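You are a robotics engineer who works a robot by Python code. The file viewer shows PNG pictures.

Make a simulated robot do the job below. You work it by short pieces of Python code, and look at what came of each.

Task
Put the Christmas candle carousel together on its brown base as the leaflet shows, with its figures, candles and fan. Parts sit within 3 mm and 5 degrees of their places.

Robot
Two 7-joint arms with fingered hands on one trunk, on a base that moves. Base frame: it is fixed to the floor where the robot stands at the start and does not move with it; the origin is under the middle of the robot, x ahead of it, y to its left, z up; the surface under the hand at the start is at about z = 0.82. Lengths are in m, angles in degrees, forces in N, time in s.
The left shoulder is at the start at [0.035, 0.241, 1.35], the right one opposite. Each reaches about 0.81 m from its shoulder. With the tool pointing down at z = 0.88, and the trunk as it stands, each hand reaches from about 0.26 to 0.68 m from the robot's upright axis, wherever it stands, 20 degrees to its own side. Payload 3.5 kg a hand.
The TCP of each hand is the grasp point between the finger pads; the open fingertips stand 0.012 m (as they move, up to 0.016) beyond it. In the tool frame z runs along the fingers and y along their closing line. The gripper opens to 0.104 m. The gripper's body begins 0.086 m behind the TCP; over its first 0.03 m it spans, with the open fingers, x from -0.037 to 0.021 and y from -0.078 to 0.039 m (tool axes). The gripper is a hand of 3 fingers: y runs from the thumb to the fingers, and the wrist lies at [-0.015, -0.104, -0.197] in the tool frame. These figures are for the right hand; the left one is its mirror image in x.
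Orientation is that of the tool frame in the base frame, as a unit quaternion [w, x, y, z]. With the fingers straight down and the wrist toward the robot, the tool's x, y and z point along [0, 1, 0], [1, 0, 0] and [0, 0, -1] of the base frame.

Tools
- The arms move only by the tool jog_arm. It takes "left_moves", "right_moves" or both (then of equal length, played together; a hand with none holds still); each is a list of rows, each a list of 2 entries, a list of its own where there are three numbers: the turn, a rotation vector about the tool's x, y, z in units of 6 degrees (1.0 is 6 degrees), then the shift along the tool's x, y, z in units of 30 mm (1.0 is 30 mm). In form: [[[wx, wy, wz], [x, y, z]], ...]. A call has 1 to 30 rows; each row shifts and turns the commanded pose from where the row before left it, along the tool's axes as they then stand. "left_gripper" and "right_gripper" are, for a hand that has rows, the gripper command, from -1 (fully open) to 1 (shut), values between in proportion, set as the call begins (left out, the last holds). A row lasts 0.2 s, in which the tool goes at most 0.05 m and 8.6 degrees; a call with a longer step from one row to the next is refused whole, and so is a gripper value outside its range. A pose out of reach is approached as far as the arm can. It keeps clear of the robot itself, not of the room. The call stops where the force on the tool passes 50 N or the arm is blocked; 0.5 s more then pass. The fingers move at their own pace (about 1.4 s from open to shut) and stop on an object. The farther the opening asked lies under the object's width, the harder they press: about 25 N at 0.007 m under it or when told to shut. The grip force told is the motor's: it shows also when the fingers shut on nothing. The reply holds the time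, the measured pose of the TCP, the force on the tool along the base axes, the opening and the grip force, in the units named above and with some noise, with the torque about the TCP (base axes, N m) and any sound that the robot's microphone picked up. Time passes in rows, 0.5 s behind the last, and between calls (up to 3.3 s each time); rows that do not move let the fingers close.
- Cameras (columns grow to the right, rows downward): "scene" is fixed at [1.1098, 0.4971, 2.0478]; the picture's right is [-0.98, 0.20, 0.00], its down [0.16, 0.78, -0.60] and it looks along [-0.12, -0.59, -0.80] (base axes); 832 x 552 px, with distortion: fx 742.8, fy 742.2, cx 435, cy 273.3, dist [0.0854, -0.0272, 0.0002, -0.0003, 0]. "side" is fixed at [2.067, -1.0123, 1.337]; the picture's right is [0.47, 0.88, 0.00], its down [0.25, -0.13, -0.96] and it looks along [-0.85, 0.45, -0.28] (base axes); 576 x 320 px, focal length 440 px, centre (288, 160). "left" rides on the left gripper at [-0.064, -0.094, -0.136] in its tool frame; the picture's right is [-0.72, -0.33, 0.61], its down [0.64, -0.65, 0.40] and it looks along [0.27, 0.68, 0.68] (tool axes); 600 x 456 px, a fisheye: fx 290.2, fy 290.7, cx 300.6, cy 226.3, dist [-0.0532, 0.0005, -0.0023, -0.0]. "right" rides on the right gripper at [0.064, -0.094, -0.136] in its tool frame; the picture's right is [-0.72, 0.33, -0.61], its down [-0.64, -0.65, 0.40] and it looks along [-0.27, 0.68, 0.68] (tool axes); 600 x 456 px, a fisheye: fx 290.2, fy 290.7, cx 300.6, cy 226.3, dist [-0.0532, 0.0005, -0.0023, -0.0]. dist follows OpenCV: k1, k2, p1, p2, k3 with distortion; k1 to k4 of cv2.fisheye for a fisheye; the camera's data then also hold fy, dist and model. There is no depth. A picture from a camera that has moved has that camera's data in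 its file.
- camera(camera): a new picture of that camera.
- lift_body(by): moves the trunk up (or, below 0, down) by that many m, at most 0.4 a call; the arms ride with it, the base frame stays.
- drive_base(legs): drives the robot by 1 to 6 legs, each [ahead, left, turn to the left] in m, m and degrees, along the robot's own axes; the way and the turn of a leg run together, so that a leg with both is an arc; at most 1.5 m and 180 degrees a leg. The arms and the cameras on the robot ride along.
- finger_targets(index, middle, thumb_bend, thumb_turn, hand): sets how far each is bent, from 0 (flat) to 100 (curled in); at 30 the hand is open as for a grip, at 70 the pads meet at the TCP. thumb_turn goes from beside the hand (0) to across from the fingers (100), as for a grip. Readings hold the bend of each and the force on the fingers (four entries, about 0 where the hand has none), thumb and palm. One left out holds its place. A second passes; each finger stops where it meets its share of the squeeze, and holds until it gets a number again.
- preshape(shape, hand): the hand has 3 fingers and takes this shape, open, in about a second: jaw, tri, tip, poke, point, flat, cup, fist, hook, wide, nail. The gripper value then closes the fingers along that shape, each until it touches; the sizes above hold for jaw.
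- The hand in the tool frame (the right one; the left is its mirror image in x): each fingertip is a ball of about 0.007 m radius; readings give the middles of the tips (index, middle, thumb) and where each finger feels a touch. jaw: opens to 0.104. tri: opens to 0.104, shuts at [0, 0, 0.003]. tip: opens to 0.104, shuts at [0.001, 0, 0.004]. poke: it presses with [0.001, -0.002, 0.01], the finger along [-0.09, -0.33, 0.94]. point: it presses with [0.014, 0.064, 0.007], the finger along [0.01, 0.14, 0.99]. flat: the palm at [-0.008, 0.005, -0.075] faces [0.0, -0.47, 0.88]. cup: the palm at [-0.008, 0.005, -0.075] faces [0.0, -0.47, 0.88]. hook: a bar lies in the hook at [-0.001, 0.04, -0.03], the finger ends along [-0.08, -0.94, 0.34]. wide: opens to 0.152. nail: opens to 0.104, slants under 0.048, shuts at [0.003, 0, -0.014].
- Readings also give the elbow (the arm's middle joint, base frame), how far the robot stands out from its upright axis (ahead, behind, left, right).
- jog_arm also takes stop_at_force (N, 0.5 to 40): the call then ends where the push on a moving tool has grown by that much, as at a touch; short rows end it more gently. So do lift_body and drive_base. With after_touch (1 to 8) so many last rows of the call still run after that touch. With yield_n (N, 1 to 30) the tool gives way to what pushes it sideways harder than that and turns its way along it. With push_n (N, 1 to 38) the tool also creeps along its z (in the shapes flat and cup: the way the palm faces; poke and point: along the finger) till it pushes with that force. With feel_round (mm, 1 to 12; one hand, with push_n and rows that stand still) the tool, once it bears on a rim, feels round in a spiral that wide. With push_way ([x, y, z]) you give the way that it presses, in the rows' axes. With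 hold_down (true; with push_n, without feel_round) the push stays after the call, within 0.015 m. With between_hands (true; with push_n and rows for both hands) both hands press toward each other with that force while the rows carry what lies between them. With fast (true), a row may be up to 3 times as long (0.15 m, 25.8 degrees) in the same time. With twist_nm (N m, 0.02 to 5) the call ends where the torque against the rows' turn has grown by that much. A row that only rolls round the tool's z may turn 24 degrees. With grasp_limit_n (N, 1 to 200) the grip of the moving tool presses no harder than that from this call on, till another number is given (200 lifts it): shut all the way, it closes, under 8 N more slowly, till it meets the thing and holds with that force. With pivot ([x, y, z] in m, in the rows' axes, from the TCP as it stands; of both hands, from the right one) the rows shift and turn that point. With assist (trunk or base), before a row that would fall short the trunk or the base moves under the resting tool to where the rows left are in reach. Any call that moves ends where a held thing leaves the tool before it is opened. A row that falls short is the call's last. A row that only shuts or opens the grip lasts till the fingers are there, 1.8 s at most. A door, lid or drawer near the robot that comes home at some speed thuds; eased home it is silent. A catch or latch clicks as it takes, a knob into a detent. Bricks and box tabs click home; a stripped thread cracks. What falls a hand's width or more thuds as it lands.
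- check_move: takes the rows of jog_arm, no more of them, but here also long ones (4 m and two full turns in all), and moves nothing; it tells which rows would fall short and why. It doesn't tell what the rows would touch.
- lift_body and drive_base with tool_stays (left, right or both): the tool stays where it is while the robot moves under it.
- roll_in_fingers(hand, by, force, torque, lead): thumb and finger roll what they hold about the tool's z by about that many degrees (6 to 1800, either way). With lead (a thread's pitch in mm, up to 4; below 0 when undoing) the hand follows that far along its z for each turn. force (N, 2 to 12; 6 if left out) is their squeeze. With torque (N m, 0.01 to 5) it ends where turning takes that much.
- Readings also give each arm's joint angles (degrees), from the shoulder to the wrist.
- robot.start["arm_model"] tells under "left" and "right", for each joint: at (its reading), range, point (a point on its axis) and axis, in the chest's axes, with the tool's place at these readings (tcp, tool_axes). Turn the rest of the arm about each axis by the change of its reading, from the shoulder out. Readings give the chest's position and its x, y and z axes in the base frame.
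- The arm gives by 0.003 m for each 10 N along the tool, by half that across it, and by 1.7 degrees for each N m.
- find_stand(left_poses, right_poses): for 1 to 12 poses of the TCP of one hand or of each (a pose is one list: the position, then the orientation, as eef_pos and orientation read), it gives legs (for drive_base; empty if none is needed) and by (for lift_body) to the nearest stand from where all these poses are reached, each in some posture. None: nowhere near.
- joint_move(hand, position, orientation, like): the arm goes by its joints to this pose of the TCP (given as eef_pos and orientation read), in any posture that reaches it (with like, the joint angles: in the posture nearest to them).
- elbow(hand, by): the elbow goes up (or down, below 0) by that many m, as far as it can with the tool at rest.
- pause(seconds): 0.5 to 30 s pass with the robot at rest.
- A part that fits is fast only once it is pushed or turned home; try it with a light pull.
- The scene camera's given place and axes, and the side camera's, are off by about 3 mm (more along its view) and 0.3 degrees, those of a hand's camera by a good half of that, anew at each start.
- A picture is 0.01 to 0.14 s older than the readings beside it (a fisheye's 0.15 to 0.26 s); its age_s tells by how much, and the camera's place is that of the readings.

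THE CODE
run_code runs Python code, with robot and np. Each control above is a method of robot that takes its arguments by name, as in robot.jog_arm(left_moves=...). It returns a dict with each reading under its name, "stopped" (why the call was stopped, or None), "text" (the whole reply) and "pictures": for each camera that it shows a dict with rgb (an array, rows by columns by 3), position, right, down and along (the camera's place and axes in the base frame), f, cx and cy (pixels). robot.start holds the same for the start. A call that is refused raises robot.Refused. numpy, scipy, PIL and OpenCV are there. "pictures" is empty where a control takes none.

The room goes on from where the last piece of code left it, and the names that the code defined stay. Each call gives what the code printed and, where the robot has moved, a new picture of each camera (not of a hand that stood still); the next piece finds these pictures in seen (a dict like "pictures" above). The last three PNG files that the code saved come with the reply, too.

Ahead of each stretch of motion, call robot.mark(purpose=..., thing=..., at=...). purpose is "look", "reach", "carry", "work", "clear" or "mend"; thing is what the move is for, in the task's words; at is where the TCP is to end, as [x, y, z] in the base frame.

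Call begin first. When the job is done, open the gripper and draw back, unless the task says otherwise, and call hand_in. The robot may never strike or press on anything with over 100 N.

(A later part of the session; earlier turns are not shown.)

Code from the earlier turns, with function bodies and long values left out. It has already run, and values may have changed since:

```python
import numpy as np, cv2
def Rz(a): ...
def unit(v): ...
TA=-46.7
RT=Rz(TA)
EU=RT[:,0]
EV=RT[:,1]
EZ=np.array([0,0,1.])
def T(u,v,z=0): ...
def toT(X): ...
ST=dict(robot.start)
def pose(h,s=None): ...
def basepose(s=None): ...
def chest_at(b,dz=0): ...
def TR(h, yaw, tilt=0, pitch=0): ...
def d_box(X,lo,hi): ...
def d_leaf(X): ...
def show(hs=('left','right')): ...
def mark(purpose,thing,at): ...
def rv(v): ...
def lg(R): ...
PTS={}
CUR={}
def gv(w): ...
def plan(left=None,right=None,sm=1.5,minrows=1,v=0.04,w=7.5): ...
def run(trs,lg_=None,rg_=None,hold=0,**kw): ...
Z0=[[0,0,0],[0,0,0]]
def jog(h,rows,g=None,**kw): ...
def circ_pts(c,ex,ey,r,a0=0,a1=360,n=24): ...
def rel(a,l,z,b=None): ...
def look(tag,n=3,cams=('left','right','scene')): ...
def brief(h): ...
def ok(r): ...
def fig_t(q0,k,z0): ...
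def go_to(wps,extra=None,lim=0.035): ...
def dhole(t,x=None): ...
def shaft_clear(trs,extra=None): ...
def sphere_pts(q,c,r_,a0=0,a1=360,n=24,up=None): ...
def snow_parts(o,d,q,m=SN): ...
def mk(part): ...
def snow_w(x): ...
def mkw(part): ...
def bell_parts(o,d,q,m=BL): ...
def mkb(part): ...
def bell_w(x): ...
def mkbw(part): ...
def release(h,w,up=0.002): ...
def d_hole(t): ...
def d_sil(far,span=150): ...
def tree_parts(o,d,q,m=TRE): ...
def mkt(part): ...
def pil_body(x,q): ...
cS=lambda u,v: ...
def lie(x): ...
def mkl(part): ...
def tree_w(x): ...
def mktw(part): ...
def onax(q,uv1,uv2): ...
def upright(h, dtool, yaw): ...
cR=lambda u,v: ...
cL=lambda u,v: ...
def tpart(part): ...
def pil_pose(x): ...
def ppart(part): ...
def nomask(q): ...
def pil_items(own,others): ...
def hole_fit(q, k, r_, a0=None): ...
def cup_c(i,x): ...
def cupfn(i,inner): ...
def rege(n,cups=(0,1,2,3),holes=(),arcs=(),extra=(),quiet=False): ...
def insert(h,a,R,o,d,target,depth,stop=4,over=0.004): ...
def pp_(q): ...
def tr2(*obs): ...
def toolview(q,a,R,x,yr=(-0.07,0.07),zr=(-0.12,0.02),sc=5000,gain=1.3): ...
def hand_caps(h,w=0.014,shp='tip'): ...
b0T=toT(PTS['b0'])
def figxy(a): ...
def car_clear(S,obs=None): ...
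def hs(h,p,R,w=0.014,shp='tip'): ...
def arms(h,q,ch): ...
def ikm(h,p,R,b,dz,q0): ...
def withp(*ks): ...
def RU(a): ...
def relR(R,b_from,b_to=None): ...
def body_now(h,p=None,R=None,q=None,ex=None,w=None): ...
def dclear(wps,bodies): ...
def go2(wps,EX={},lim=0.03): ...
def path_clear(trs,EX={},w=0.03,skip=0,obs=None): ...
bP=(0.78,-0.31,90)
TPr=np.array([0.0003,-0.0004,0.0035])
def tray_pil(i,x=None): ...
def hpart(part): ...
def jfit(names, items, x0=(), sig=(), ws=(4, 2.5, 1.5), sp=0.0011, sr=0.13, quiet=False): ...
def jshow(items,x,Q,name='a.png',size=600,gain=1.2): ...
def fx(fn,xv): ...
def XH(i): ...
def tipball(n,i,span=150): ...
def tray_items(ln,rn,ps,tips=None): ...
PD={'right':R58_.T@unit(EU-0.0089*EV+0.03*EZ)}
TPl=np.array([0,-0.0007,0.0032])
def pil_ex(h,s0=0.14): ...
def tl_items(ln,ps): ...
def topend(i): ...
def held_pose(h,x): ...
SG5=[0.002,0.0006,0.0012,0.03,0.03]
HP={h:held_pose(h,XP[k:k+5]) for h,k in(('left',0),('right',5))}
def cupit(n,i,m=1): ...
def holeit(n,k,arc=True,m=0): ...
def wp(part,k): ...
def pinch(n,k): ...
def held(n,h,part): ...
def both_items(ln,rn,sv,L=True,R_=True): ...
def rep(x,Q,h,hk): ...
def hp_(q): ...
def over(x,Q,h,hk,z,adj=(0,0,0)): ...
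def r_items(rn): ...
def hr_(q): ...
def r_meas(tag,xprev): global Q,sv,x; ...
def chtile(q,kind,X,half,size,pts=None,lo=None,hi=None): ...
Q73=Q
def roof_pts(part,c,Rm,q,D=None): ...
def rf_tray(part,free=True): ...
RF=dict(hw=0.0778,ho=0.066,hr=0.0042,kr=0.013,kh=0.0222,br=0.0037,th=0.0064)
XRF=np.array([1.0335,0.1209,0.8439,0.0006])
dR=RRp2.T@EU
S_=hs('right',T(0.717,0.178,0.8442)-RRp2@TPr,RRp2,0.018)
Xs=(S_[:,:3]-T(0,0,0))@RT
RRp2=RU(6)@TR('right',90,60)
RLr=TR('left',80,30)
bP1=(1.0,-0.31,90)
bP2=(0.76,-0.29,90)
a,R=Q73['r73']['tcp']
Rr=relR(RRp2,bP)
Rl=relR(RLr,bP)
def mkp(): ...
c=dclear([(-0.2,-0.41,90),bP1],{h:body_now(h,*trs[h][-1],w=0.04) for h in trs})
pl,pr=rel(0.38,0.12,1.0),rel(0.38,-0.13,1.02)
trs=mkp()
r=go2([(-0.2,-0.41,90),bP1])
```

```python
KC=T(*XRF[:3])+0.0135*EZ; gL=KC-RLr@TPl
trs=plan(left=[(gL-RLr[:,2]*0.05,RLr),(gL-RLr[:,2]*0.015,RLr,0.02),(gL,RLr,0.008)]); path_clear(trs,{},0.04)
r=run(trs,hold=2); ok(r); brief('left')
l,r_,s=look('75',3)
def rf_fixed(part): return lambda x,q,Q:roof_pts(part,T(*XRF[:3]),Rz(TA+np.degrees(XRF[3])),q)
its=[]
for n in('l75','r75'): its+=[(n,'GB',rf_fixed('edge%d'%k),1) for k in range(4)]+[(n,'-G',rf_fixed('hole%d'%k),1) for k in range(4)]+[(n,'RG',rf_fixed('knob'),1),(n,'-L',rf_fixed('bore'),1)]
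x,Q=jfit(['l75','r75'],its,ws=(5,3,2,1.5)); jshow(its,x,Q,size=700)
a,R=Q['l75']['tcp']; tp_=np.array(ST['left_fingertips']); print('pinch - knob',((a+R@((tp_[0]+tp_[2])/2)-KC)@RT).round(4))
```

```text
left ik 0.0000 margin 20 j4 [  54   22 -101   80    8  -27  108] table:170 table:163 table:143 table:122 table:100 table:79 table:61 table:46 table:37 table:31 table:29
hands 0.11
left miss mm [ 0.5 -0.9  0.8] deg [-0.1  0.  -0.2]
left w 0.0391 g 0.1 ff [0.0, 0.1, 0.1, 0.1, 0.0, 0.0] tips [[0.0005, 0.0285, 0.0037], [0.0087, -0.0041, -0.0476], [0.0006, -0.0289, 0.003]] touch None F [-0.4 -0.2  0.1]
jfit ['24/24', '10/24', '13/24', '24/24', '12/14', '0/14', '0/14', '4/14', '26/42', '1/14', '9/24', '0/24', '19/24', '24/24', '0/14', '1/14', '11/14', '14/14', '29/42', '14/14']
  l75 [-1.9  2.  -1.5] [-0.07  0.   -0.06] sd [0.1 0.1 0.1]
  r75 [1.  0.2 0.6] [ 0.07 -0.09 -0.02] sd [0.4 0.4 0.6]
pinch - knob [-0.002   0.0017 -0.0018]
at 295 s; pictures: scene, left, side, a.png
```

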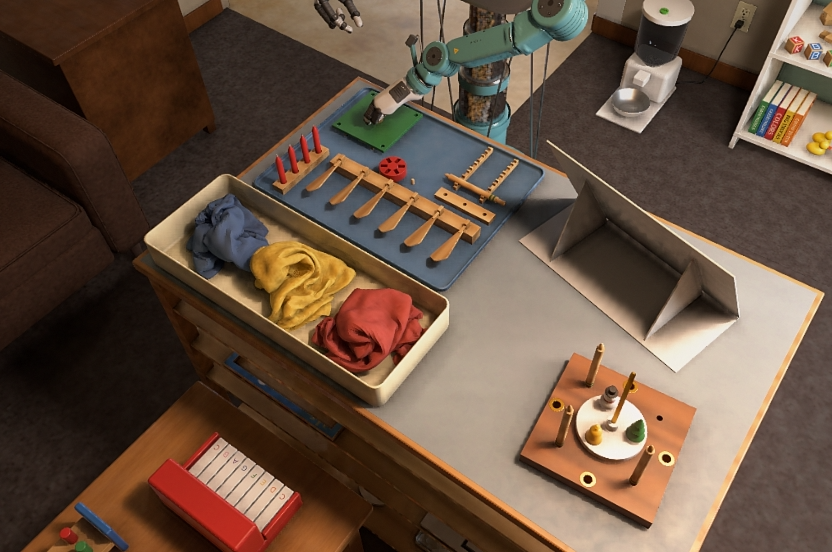

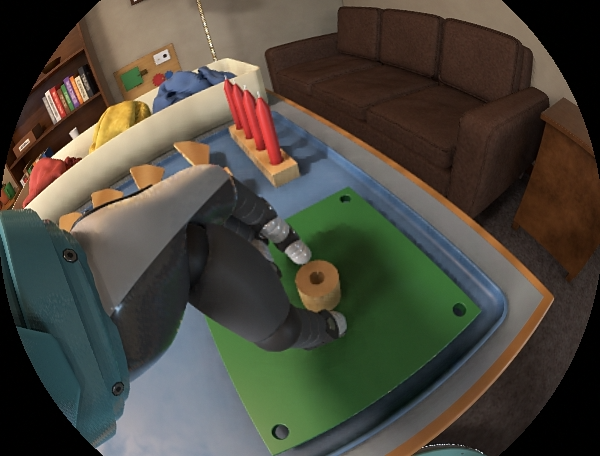

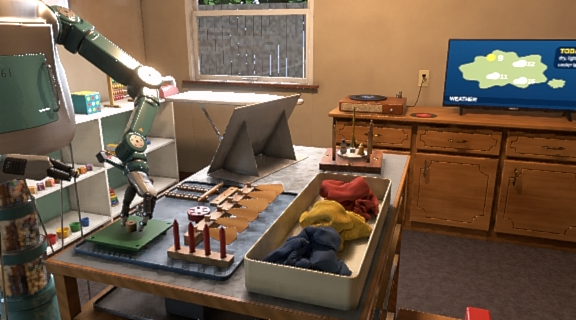

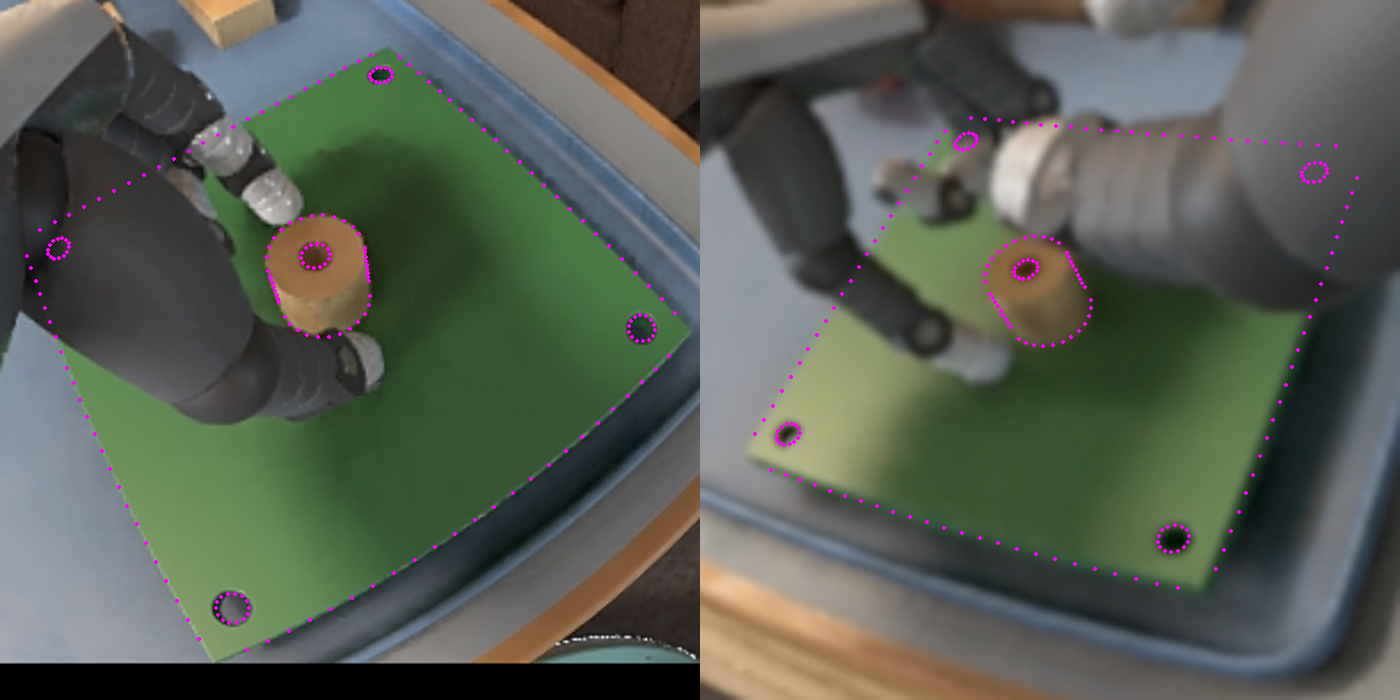

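```python
L75=Q['l75']; CUR['left']=(a,R); c_t=(tp_[0]+tp_[2])/2+[-0.0008,-0.0004,0]; g2=KC-R@c_t
r=run(plan(left=[(g2,R,0.003)],sm=0.5)); ok(r)
r=jog('left',[Z0],gv(0.0195),grasp_limit_n=200); brief('left'); ok(r)
assert 0.02<ST['left_gripper_width']<0.03 and ST['left_finger_force']>7
pl=rel(0.36,0.12,1.07); mark('carry','roof',pl)
a,R=pose('left'); r=run(plan(left=[(a+0.012*EZ,R,0.005),(a+0.04*EZ,R,0.014)],sm=1),hold=2); brief('left'); ok(r)
l,r_,s=look('76',3)
RHx0=np.r_[R.T@(T(*XRF[:3])-g2),0,0,0]; RH0=R.T@Rz(TA+np.degrees(XRF[3]))
def roof_in(n,x,Q): a,R=Q[n]['tcp']; return a+R@x[:3],R@RH0@rv(x[3:6])
def rf_held(n,part): return lambda x,q,Q:roof_pts(part,*roof_in(n,x,Q),q)
def roof_items(n,views):
    its=[]
    for m in views: its+=[(m,'col',rf_held(n,'edge%d'%k),1) for k in range(4)]+[(m,'col',rf_held(n,'hole%d'%k),1) for k in range(4)]+[(m,'RG',rf_held(n,'knob'),1),(m,'-L',rf_held(n,'bore'),1)]
    return its
its=roof_items('l76',['l76']); XR,Q=jfit(['l76'],its,RHx0,[.002]*3+[.04]*3,ws=(6,4,2.5,1.5)); jshow(its,XR,Q,size=700); print(np.degrees(XR[3:]),XR[:3]-RHx0[:3])
```

```text
left miss mm [ 1.1 -1.8  0.4] deg [-0.   0.  -0.1]
left w 0.0204 g 6.9 ff [7.8, 0.0, 0.0, 0.0, 7.6, 0.0] tips [[-0.0009, 0.0155, 0.0037], [0.0082, -0.0035, -0.0515], [0.0002, -0.0195, 0.0029]] touch [[0.0001, 0.0117, 0.0043], None, [-0.0009, -0.0137, 0.0039]] F [0.1 0.2 0.2]
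Traceback (most recent call last):
  File "code147", line 4, in <module>
    assert 0.02<ST['left_gripper_width']<0.03 and ST['left_finger_force']>7
           ^^^^^^^^^^^^^^^^^^^^^^^^^^^^^^^^^^^^^^^^^^^^^^^^^^^^^^^^^^^^^^^^
AssertionError
at 296 s; pictures: scene, left, side
```

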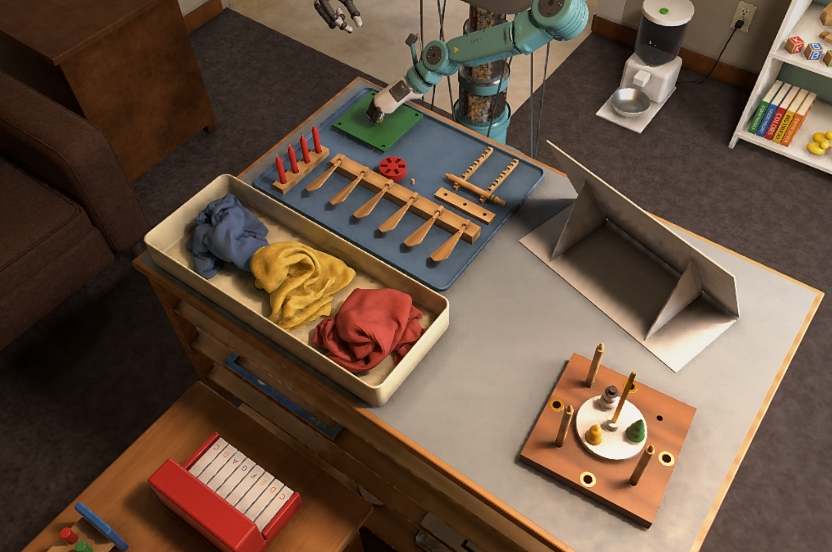

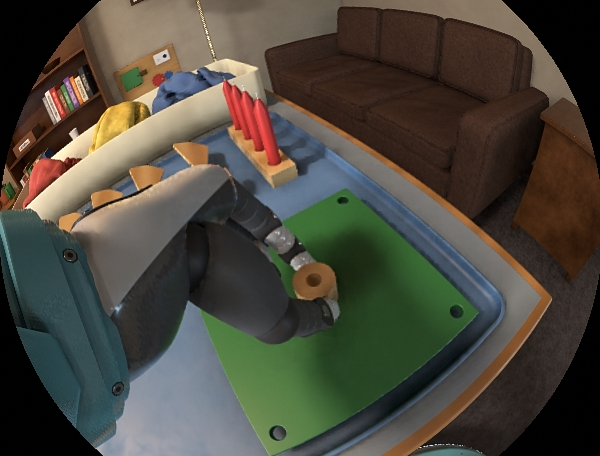

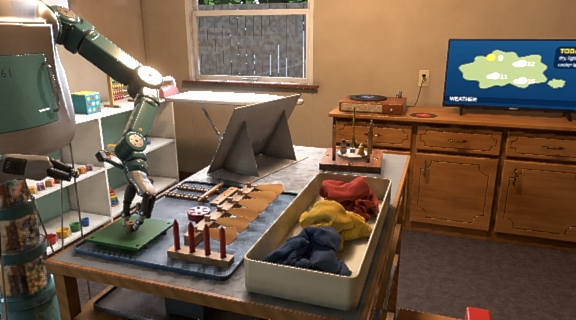

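```python
r=jog('left',[Z0],gv(0.0162)); brief('left'); ok(r)
assert 0.017<ST['left_gripper_width']<0.03 and ST['left_finger_force']>9
pl=rel(0.36,0.12,1.07); mark('carry','roof',pl)
a,R=pose('left'); r=run(plan(left=[(a+0.012*EZ,R,0.005),(a+0.04*EZ,R,0.014)],sm=1),hold=2); brief('left'); ok(r)
l,r_,s=look('76',3)
RHx0=np.r_[R.T@(T(*XRF[:3])-g2),0,0,0]; RH0=R.T@Rz(TA+np.degrees(XRF[3]))
def roof_in(n,x,Q): a,R=Q[n]['tcp']; return a+R@x[:3],R@RH0@rv(x[3:6])
def rf_held(n,part): return lambda x,q,Q:roof_pts(part,*roof_in(n,x,Q),q)
def roof_items(n,views):
    its=[]
    for m in views: its+=[(m,'col',rf_held(n,'edge%d'%k),1) for k in range(4)]+[(m,'col',rf_held(n,'hole%d'%k),1) for k in range(4)]+[(m,'RG',rf_held(n,'knob'),1),(m,'-L',rf_held(n,'bore'),1)]
    return its
its=roof_items('l76',['l76']); XR,Q=jfit(['l76'],its,RHx0,[.002]*3+[.04]*3,ws=(6,4,2.5,1.5)); jshow(its,XR,Q,size=700); print(np.degrees(XR[3:]),XR[:3]-RHx0[:3])
```

```text
left w 0.0201 g 17.0 ff [15.5, 0.0, 0.1, 0.0, 15.6, 0.0] tips [[0.0, 0.0158, 0.0039], [0.0084, -0.0027, -0.0575], [-0.0003, -0.0174, 0.0032]] touch [[0.0, 0.0123, 0.0041], None, [-0.0011, -0.0133, 0.0033]] F [0.1 0.1 0.3]
left miss mm [-1.  1. -1.] deg [-0.  0.  0.]
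left w 0.0198 g 13.0 ff [12.4, 0.0, 0.0, 0.1, 12.4, 0.0] tips [[0.0, 0.0158, 0.0039], [0.0083, -0.0023, -0.0592], [-0.0003, -0.0174, 0.0032]] touch [[0.0009, 0.0121, 0.0043], None, [-0.0008, -0.0133, 0.0026]] F [ 0.4  0.1 -1.5]
jfit ['23/24', '11/24', '14/24', '23/24', '10/14', '0/14', '10/14', '7/14', '21/42', '0/14']
  l76 [-0. -0. -0.] [ 0. -0.  0.] sd [1.1 1.1 1.1]
  x [ 0.007  -0.0009  0.0151 -0.0001  0.0039  0.038 ] sd [0.0001 0.0001 0.0001 0.0018 0.0024 0.001 ]
[-0.0078  0.2263  2.1794] [ 0.0006 -0.0004  0.0001]
at 299 s; pictures: scene, left, side, a.png
```

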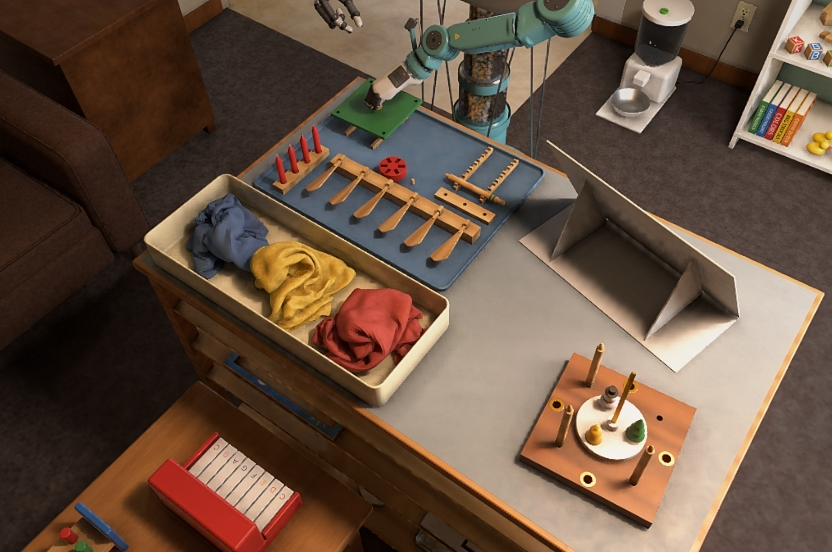

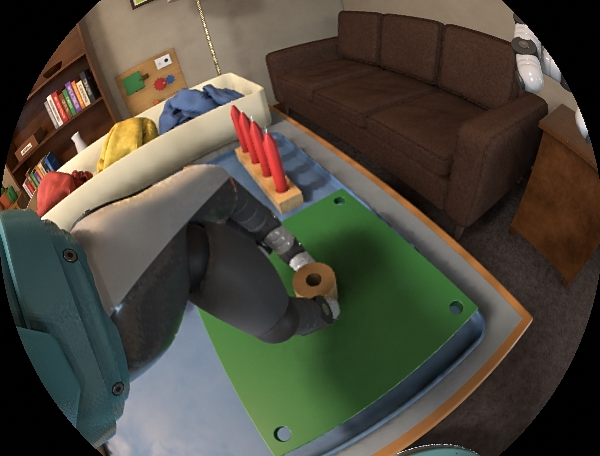

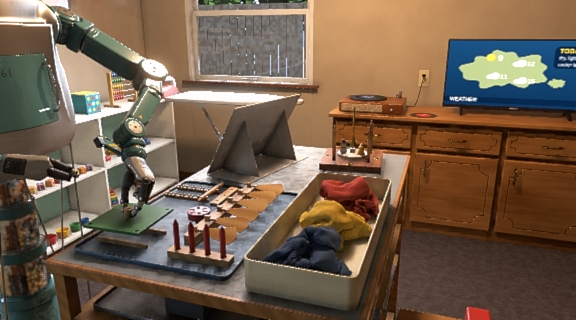

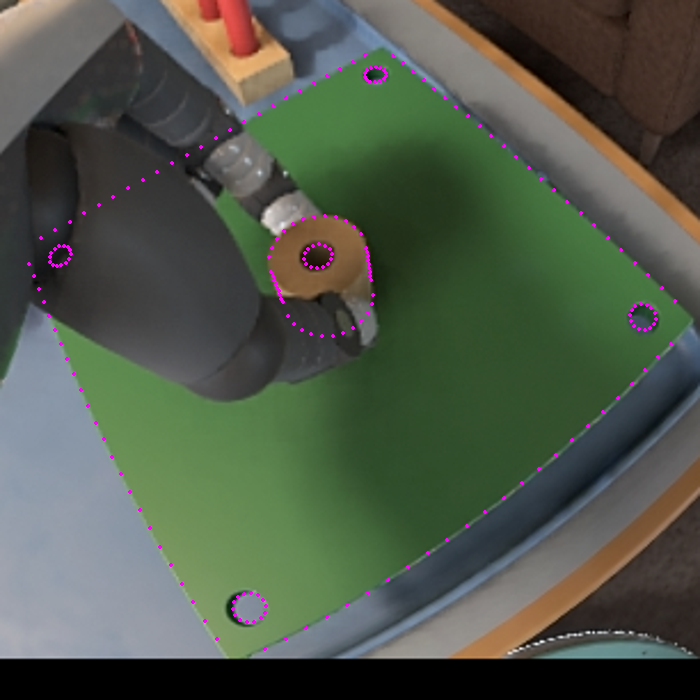

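```python
RF['hr']=0.0046
def roof_ex(x): Rm=RH0@rv(x[3:6]); return [(x[:3]+Rm@np.array([i*0.0745,j*0.0745,-0.003]),0.005) for i in np.linspace(-1,1,5) for j in np.linspace(-1,1,5) if max(abs(i),abs(j))==1]
EX={'left':roof_ex(XR)}; pl=rel(0.335,0.12,1.06); Rl=relR(RLr,bP)
trs=plan(left=[(pl,Rl)]); path_clear(trs,EX,0.02)
bd={'left':body_now('left',pl,Rl,None,EX['left'],0.02)}; print(dclear([bP2],bd),dclear([bP2,(-0.2,-0.41,90),(-0.275,0.57,0)],bd))
r=run(trs); ok(r); brief('left')
mark('reach','pillar',T(0.7745,0.178,0.844))
r=go2([bP2],EX); show()
```

```text
left ik 0.0000 margin 4 j4 [  75   66 -104  140   25  -43   99] table:54 table:62 table:85 table:109 table:134 table:159 table:184 table:206 table:215
hands 0.102
{'base': 0.04, 'lleaf': 0.044} {'base': 0.025, 'lleaf': 0.044, 'lcar': 0.049}
left miss mm [ 0.7 -2.6 -0. ] deg [0.3 0.1 0.4]
left w 0.0198 g 13.0 ff [11.7, 0.1, 0.1, 0.0, 11.7, 0.1] tips [[-0.001, 0.0169, 0.0038], [0.0083, -0.0023, -0.0592], [-0.0003, -0.0174, 0.0032]] touch [[-0.0008, 0.0117, 0.0038], None, [-0.0007, -0.0129, 0.003]] F [-0.3 -0.4 -1.7]
{'base': 0.04, 'lleaf': 0.047}
base [ 0.756 -0.291 90.1  ]
t 303.1 stop None base [ 0.756 -0.291 90.1  ] chest z 1.3513
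left [0.6374 0.044  1.061 ] y [0.167 0.986 0.002] z [ 0.492 -0.082 -0.867] w 0.0198 g 13.0 F [ 0.3 -0.3 -2.4] q [  75   66 -105  141   23  -44  100]
right [0.8837 0.0881 1.0204] y [-0.001  0.995  0.103] z [-0.864  0.051 -0.501] w 0.0174 g 0.1 F [ 0.3 -0.1  0.5] q [-10  38 -14 117  73 -30  21]
at 303 s; pictures: scene, right, left, side
```

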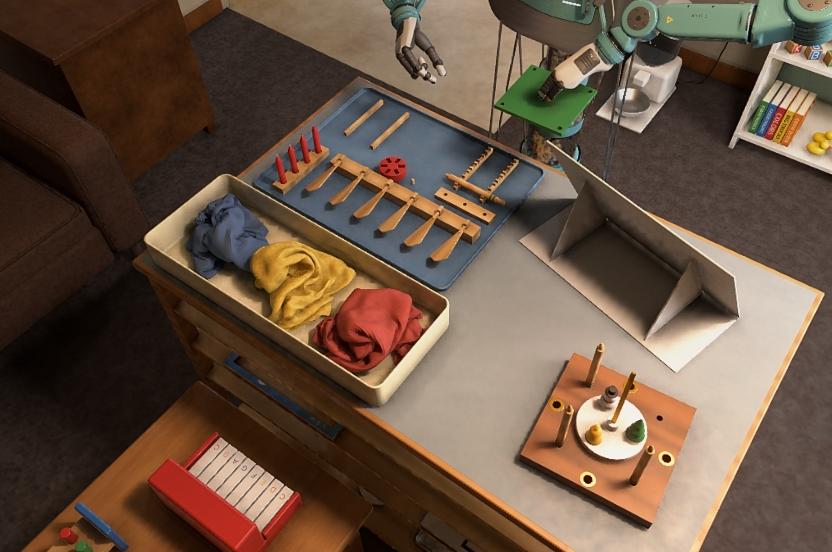

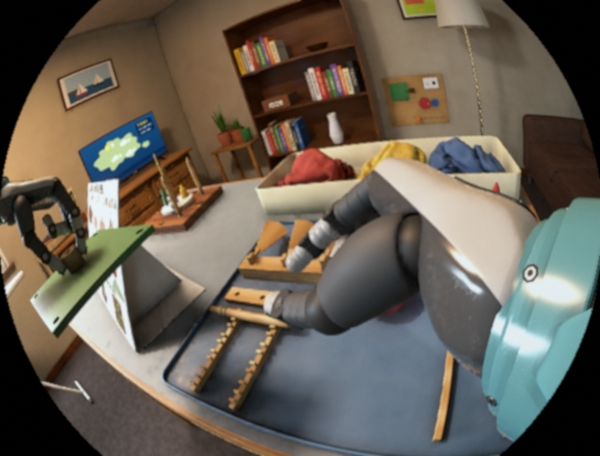

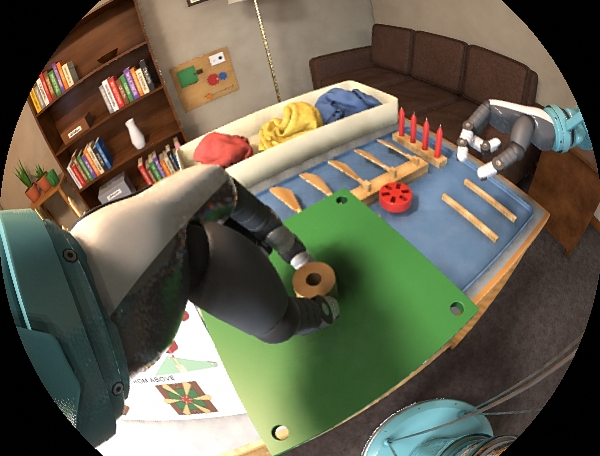

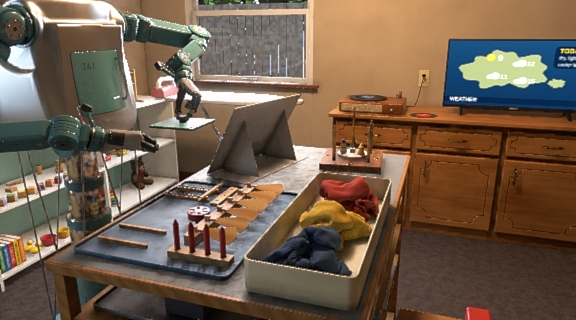

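```python
gR=T(0.7738,0.1777,0.8440)-RRp2@TPr; hv=gR-RRp2[:,2]*0.025+[0,0,0.003]
trs=plan(right=[(hv-RRp2[:,2]*0.03+[0,0,0.02],RRp2),(hv,RRp2,0.015)]); path_clear(trs,EX,0.018)
r=run(trs,hold=2); ok(r); brief('right')
l,r_,s=look('77',3)
def ptit(n,k,r_,kind='-L',m=1): return (n,kind,lambda x,q,Q:circ_pts(k,EU,EV,r_,0,360,12),m)
its=[('r77','col',fx(hpart('body'),XH(3)),1),('r77','GR',fx(hpart('rings'),XH(3)),0),('r77','col',fx(hpart('ten'),XH(3)),0),(s,'B',tipball('r77',0),0,0.5),(s,'B',tipball('r77',2),0,0.5)]
x,Q=jfit(['r77'],its,ws=(5,3,2,1.5)); jshow(its,x,Q,size=700)
```

```text
right ik 0.0000 margin 26 j4 [ 11   8 -18  63  97 -32 -31] table:190 table:180 table:154 table:126 table:97 table:71 table:55 table:44 table:34 table:30
hands 0.152
right miss mm [0.7 1.6 1.7] deg [ 0.1 -0.2  0.1]
right w 0.0174 g 0.0 ff [0.1, 0.0, 0.0, 0.1, 0.0, 0.0] tips [[0.0006, 0.0159, 0.0047], [-0.0087, -0.0036, -0.0468], [0.0, -0.0178, 0.0033]] touch None F [-0.   0.1 -0.2]
jfit ['52/58', '19/24', '17/20', '7/12', '8/12']
  r77 [-0.1  0.2  1.3] [-0.02  0.01  0.01] sd [0.3 0.5 0.3]
at 306 s; pictures: scene, right, side, a.png
```

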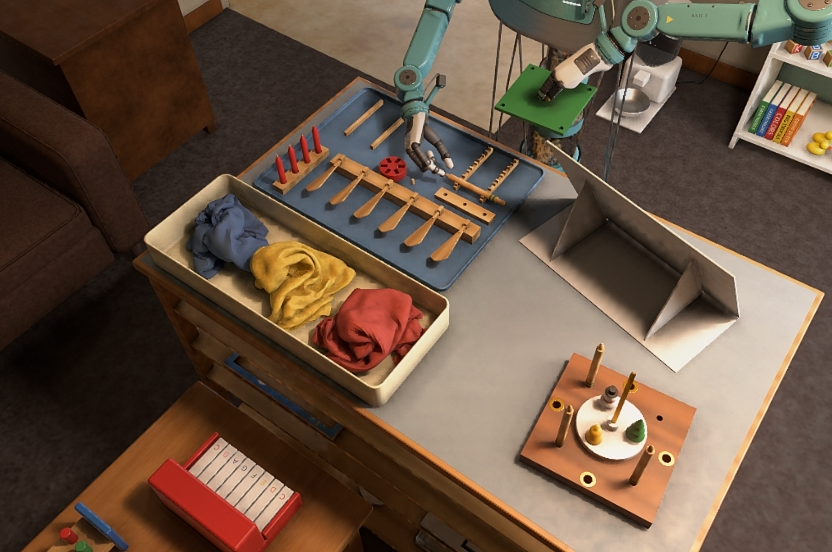

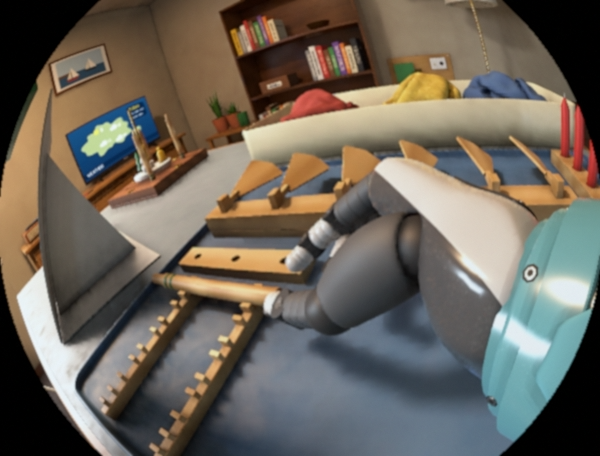

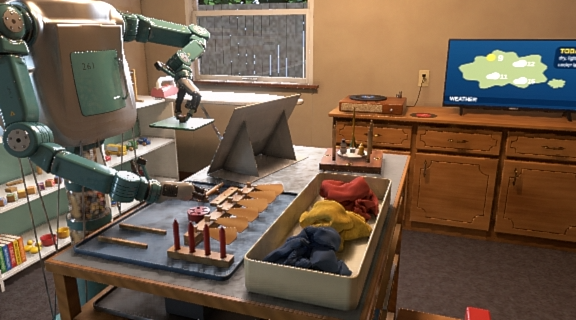

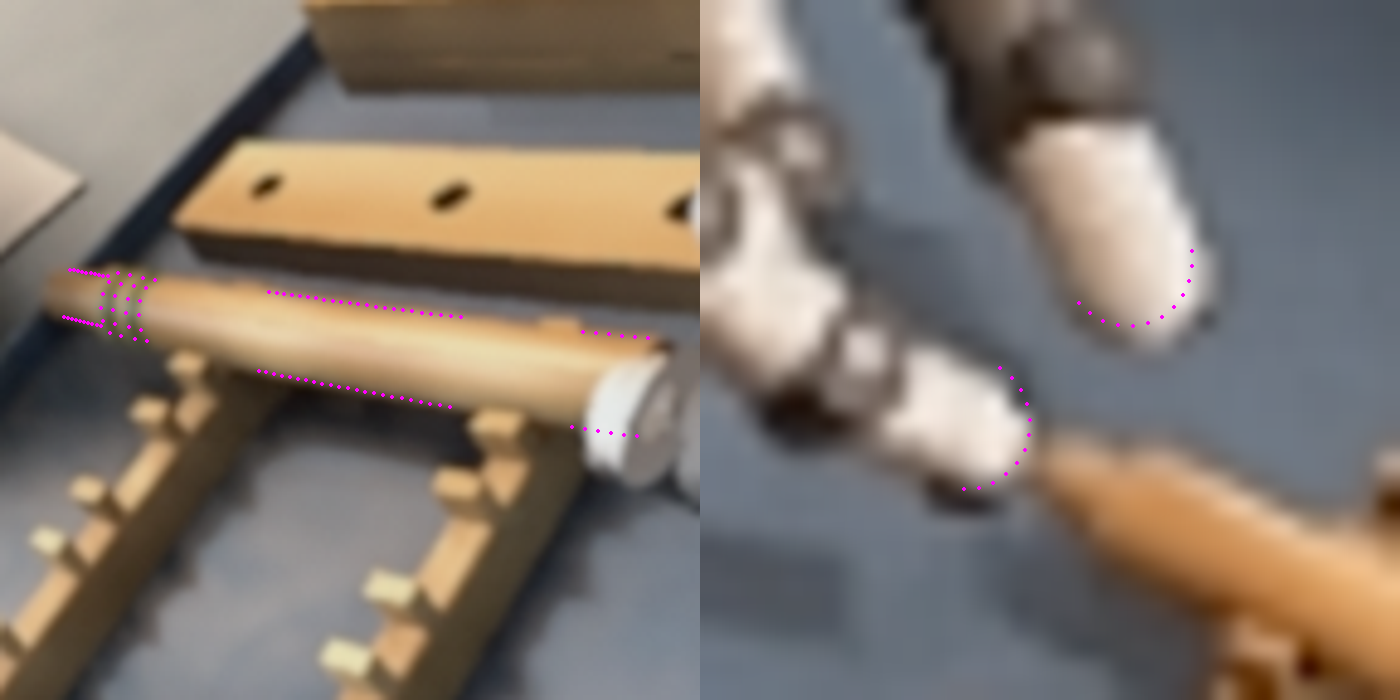

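```python
CUR['right']=Q['r77']['tcp']; gR=T(0.7732,0.1777,0.8438)-RRp2@TPr
trs=plan(right=[(gR-RRp2[:,2]*0.01+[0,0,0.001],RRp2,0.005),(gR,RRp2,0.005)],sm=1)
r=run(trs,hold=2,stop_at_force=3); brief('right')
l,r_,s=look('78',3)
its=[('r78','col',fx(hpart('body'),XH(3)),1),('r78','GR',fx(hpart('rings'),XH(3)),0),('r78','col',fx(hpart('ten'),XH(3)),0),('r78','col',fx(hpart('pin'),XH(3)),1),(s,'B',tipball('r78',0),0,0.5),(s,'B',tipball('r78',2),0,0.5)]
x,Q=jfit(['r78'],its,ws=(4,2.5,1.5)); jshow(its,x,Q,size=700)
a,R=Q['r78']['tcp']; print('pinch centre',toT(a+R@TPr))
```

```text
right miss mm [-0.2 -2.4 -1. ] deg [-0.2  0.3  0. ]
STOPPED stopped in row 9 (right hand): the force on the tool changed by as much as was asked; the 
right w 0.0213 g 0.0 ff [0.0, 0.0, 0.1, 0.0, 0.0, 0.0] tips [[0.0006, 0.0159, 0.0047], [-0.0087, -0.0036, -0.0468], [0.0001, -0.0175, 0.0014]] touch None F [2.2 0.  0.8]
jfit ['54/58', '19/24', '17/20', '0/18', '5/12', '6/12']
  r78 [-0.2  1.5  0.7] [-0.07  0.06  0.04] sd [0.2 0.6 0.3]
pinch centre [0.7726 0.1779 0.8439]
at 308 s; pictures: scene, right, side, a.png
```

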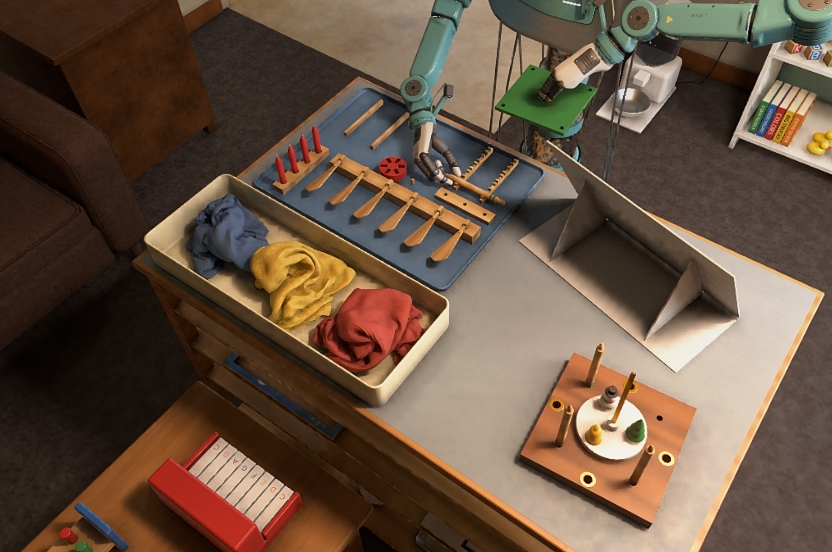

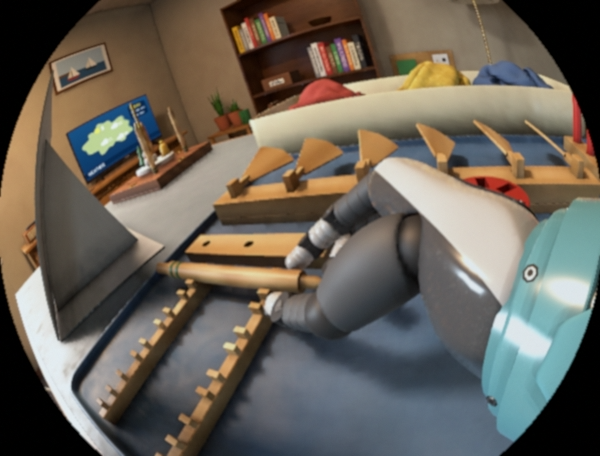

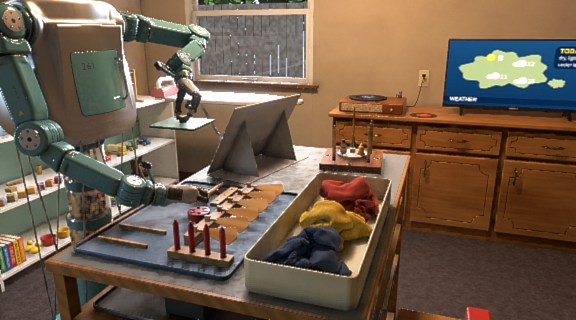

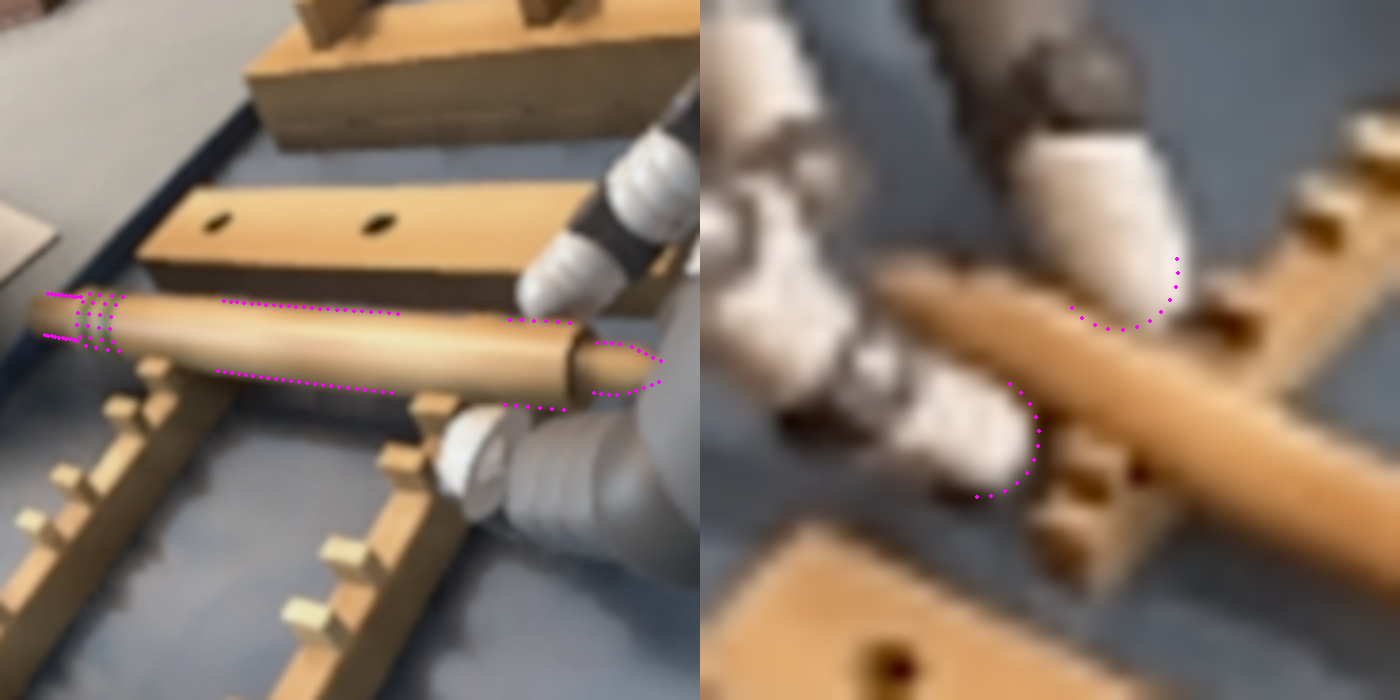

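```python
CUR['right']=(a,R); a78=a+0.0022*EU; R78=R
r=run(plan(right=[(a78,R,0.003)],sm=0.5)); ok(r); brief('right')
r=jog('right',[Z0],gv(0.0072),grasp_limit_n=200); brief('right'); ok(r)
assert 0.008<ST['right_gripper_width']<0.016 and ST['right_finger_force']>6
PD['right']=R78.T@unit(EU-0.005*EV+0.03*EZ); EX['right']=pil_ex('right'); b=basepose()
Rc=upright('right',PD['right'],b[2]+58); pr=rel(0.37,-0.19,1.01); mid=rv(lg(Rc@R78.T)*0.3)@R78
CUR['right']=(a78,R78)
trs=plan(right=[(a78+[0,0,0.012],R78,0.006),(a78+[0,0,0.05]-0.008*EV,R78,0.02),(T(0.85,0.12,0.975),mid),(pr,Rc)],sm=1.2); path_clear(trs,EX,0.012)
print(dclear([(-0.2,-0.41,90),(-0.275,0.57,0)],{'right':body_now('right',pr,Rc,None,EX['right'],0.012),'left':body_now('left',ex=EX['left'])}))
```

```text
right miss mm [ 1.1 -1.4 -2.3] deg [ 0.  -0.1  0. ]
right w 0.0213 g 0.1 ff [0.1, 0.1, 0.0, 0.0, 0.0, 0.1] tips [[0.0006, 0.0159, 0.0047], [-0.0087, -0.0036, -0.0468], [0.0001, -0.0175, 0.0014]] touch None F [-1.1 -0.2  0.1]
right w 0.0107 g 13.1 ff [11.8, 0.0, 0.1, 0.1, 11.7, 0.0] tips [[0.0006, 0.0099, 0.004], [-0.0085, -0.0042, -0.0509], [0.0011, -0.0135, 0.0022]] touch [[0.0013, 0.0065, 0.0044], None, [-0.0003, -0.0074, 0.0018]] F [-0.2  0.2 -0. ]
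right ik 0.0000 margin 7 j4 [  7  48 -33 137  21 -66 -10] table:11 table:14 table:19 table:30 table:49 table:62 table:68 table:73 table:78 table:80 table:72 table:63 table:56 table:50 table:46 table:43 table:41 table:42 table:44 table:45
hands 0.113
{'base': 0.025, 'rleaf': 0.038, 'rtable': 0.046, 'rcar': 0.036, 'lleaf': 0.045, 'lcar': 0.049}
at 310 s; pictures: scene, right, side
```

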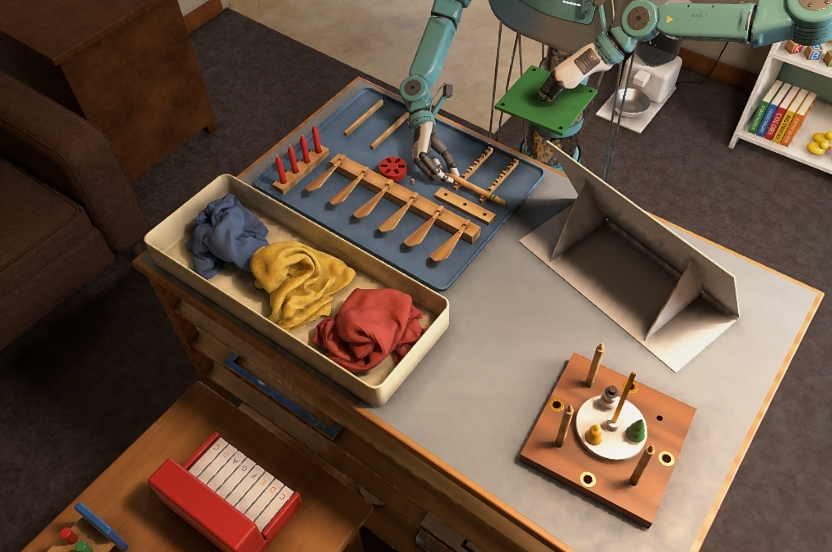

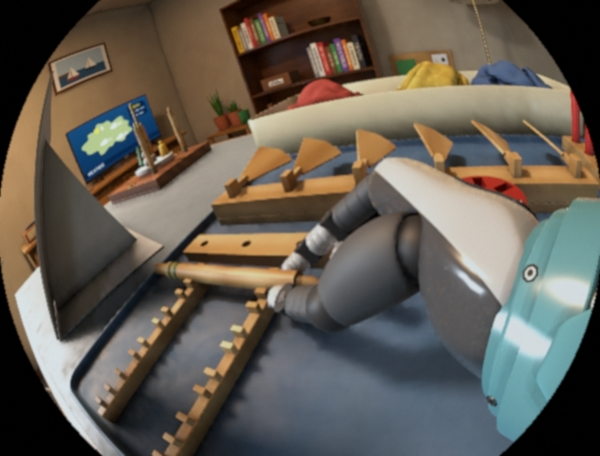

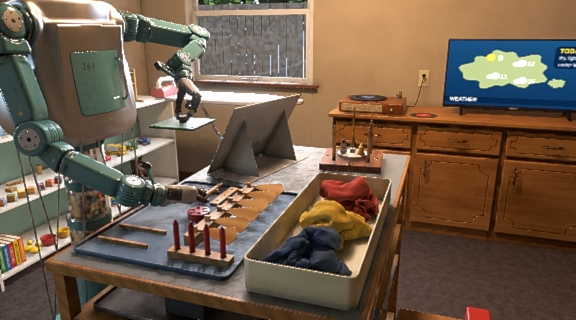

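```python
mark('carry','pillar',pr)
r=run(trs,hold=2); ok(r); brief('right')
assert ST['right_gripper_width']>0.007
l,r_,s=look('79',3)
its=[('r79','col',held('r79','right',p_),1) for p_ in('ten','low','up')]+[('r79','GR',held('r79','right','rings'),1)]+[('l79','col',held('r79','right',p_),0) for p_ in('ten','low','up')]+[('l79','GR',held('r79','right','rings'),0)]
x0=np.zeros(10); x0[5]=-0.002
XP,Q=jfit(['l79','r79'],its,x0,SG5*2,ws=(9,6,4,2.5,1.5)); jshow(its,XP,Q,size=700); Q79=Q
o,d=held_pose('right',XP[5:]); print(o,d,(Q['r79']['tcp'][1]@d)@RT)
```

```text
right miss mm [ 2.7 -1.3 -2. ] deg [-0.1 -0.5  0.2]
right w 0.0101 g 10.4 ff [9.8, 0.0, 0.0, 0.0, 9.7, 0.0] tips [[0.0006, 0.0099, 0.004], [-0.008, -0.0034, -0.0588], [-0.0006, -0.0129, 0.003]] touch [[0.0009, 0.0066, 0.0047], None, [-0.0001, -0.0085, 0.0032]] F [ 0.  -0.3  0. ]
jfit ['17/20', '34/34', '30/32', '20/24', '14/20', '21/34', '32/32', '19/24']
  l79 [-0.2 -0.5  0.3] [ 0.05 -0.05  0.02] sd [1.  0.9 1. ]
  r79 [ 0.2  0.5 -0.3] [-0.03 -0.02  0.02] sd [1.  0.9 1. ]
  x [ 0.      0.      0.      0.      0.     -0.0023 -0.0007  0.0015  0.0236 -0.0032] sd [0.002  0.0006 0.0012 0.03   0.03   0.0008 0.0004 0.0005 0.0029 0.0036]
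[ 0.066  -0.0044  0.1243] [-0.47    0.0227 -0.8824] [-0.0252  0.0155  0.9996]
at 314 s; pictures: scene, right, side, a.png
```

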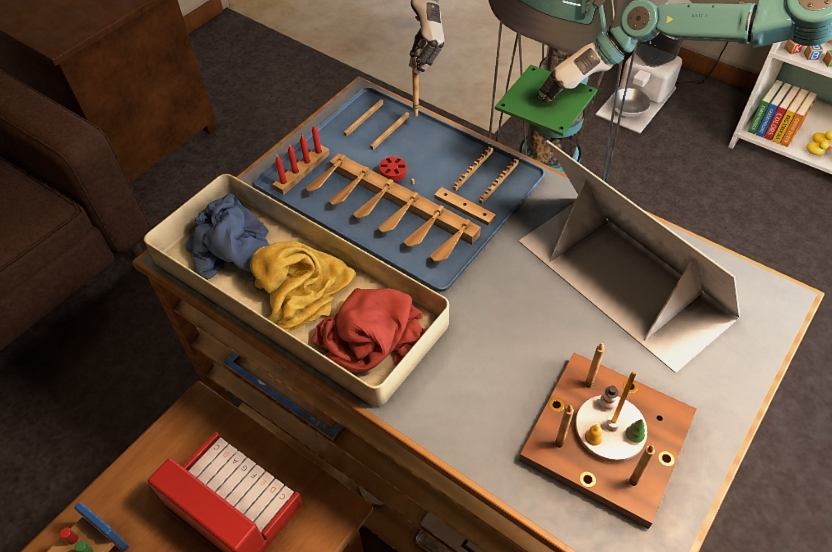

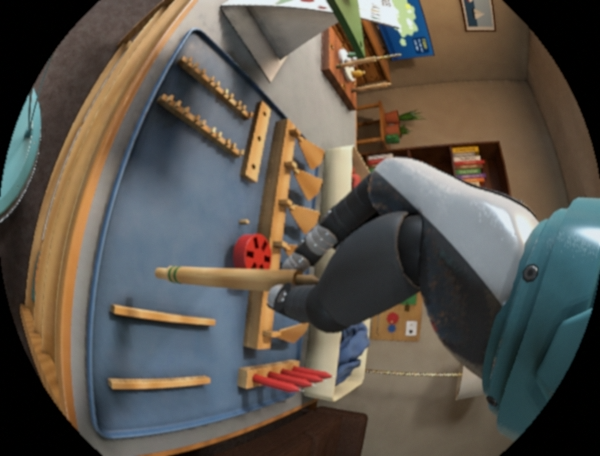

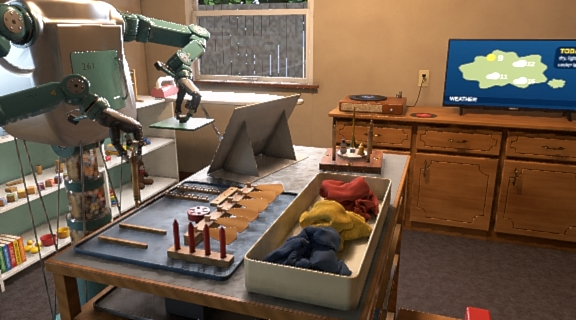

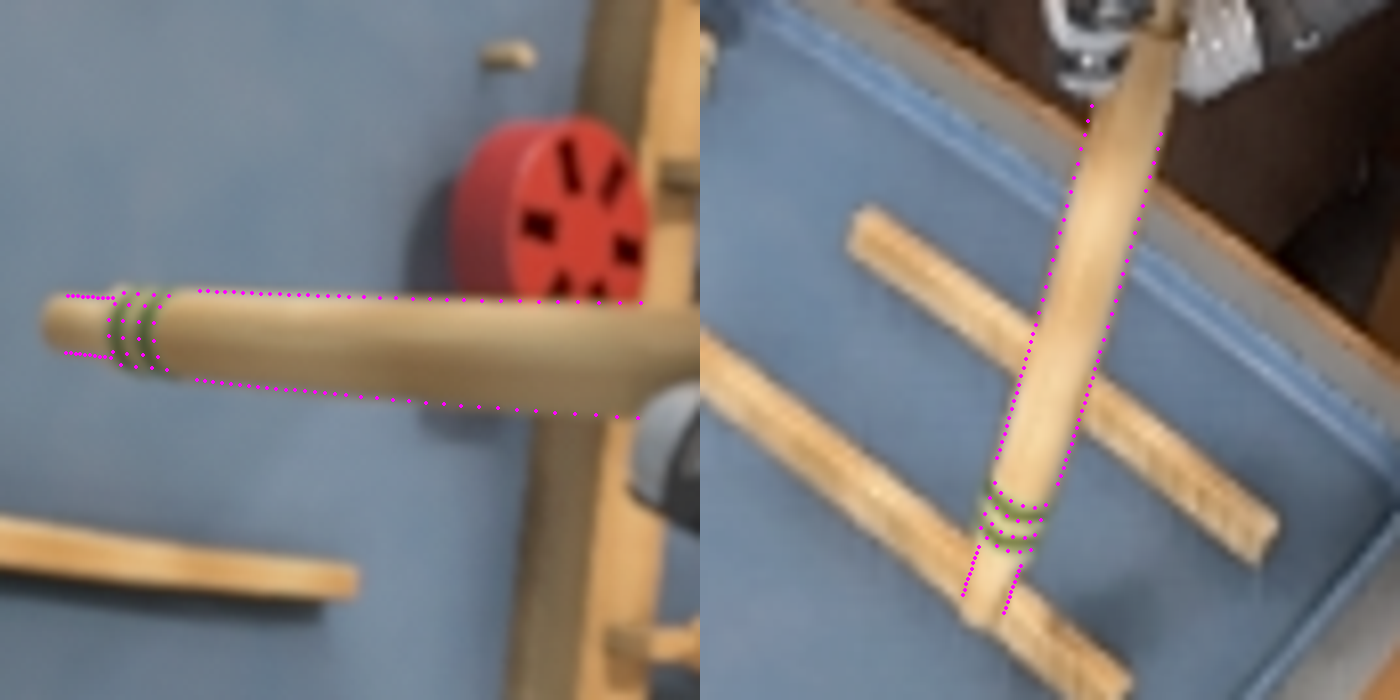

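```python
b=basepose(); aL,RL_=pose('left'); HP['right']=(o,d); EX['right']=[(o+s_*d,0.007) for s_ in np.linspace(0.007,0.155,9)]
def to_stand(p,R,bb): return T(bb[0],bb[1])+Rz(bb[2]-b[2])@(p-T(b[0],b[1])),Rz(bb[2]-b[2])@R
for v_ in(0.57,0.60,0.63):
    bb=(-0.275,v_,0); p,R=to_stand(aL,RL_,bb); cam=p+R@np.array([-0.064,-0.094,-0.136]); c=p+R@XR[:3]
    o_=[]
    for X in(PTS['bp4'],PTS['bp4']+0.05*EZ):
        t_=(c[2]-cam[2])/(X[2]-cam[2]); o_.append(((cam+t_*(X-cam)-c)@RT)[:2].round(3))
    q,e,m,j=ikm('left',T(*b0T[:2],1.09),TR('left',-4.5,30),bb,0,np.array(ST['left_joint angles'])); print(v_,toT(cam).round(3),o_,'roof ik %.4f'%e,q.round().astype(int),'m %.0f j%d'%(m,j))
bQ=(-0.275,0.61,0); mark('carry','pillar',PTS['bp4']+0.145*EZ)
r=go2([(-0.2,-0.425,90),bQ],EX); show()
```

```text
0.57 [-0.031  0.716  1.211] [array([-0.009, -0.088]), array([ 0.004, -0.107])] roof ik 0.0000 [ 82  26 -96 106  40 -52 103] m 38 j4
0.6 [-0.031  0.746  1.211] [array([-0.009, -0.102]), array([ 0.004, -0.123])] roof ik 0.0000 [ 82  21 -96 103  39 -54 104] m 41 j4
0.63 [-0.031  0.776  1.211] [array([-0.009, -0.116]), array([ 0.004, -0.139])] roof ik 0.0000 [ 81  16 -95  99  39 -55 105] m 39 j2
{'base': 0.025, 'lleaf': 0.045, 'lcar': 0.069, 'rleaf': 0.05, 'rtable': 0.047, 'rcar': 0.021}
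Traceback (most recent call last):
  File "code154", line 10, in <module>
    r=go2([(-0.2,-0.425,90),bQ],EX); show()
  File "code111", line 17, in go2
    assert min([v for k,v in c.items() if k!='base']+[1])>lim and c.get('base',1)>0.015
           ^^^^^^^^^^^^^^^^^^^^^^^^^^^^^^^^^^^^^^^^^^^^^^^^^^^^^^^^^^^^^^^^^^^^^^^^^^^^
AssertionError
at 314 s; pictures: none, as the robot has not moved
```

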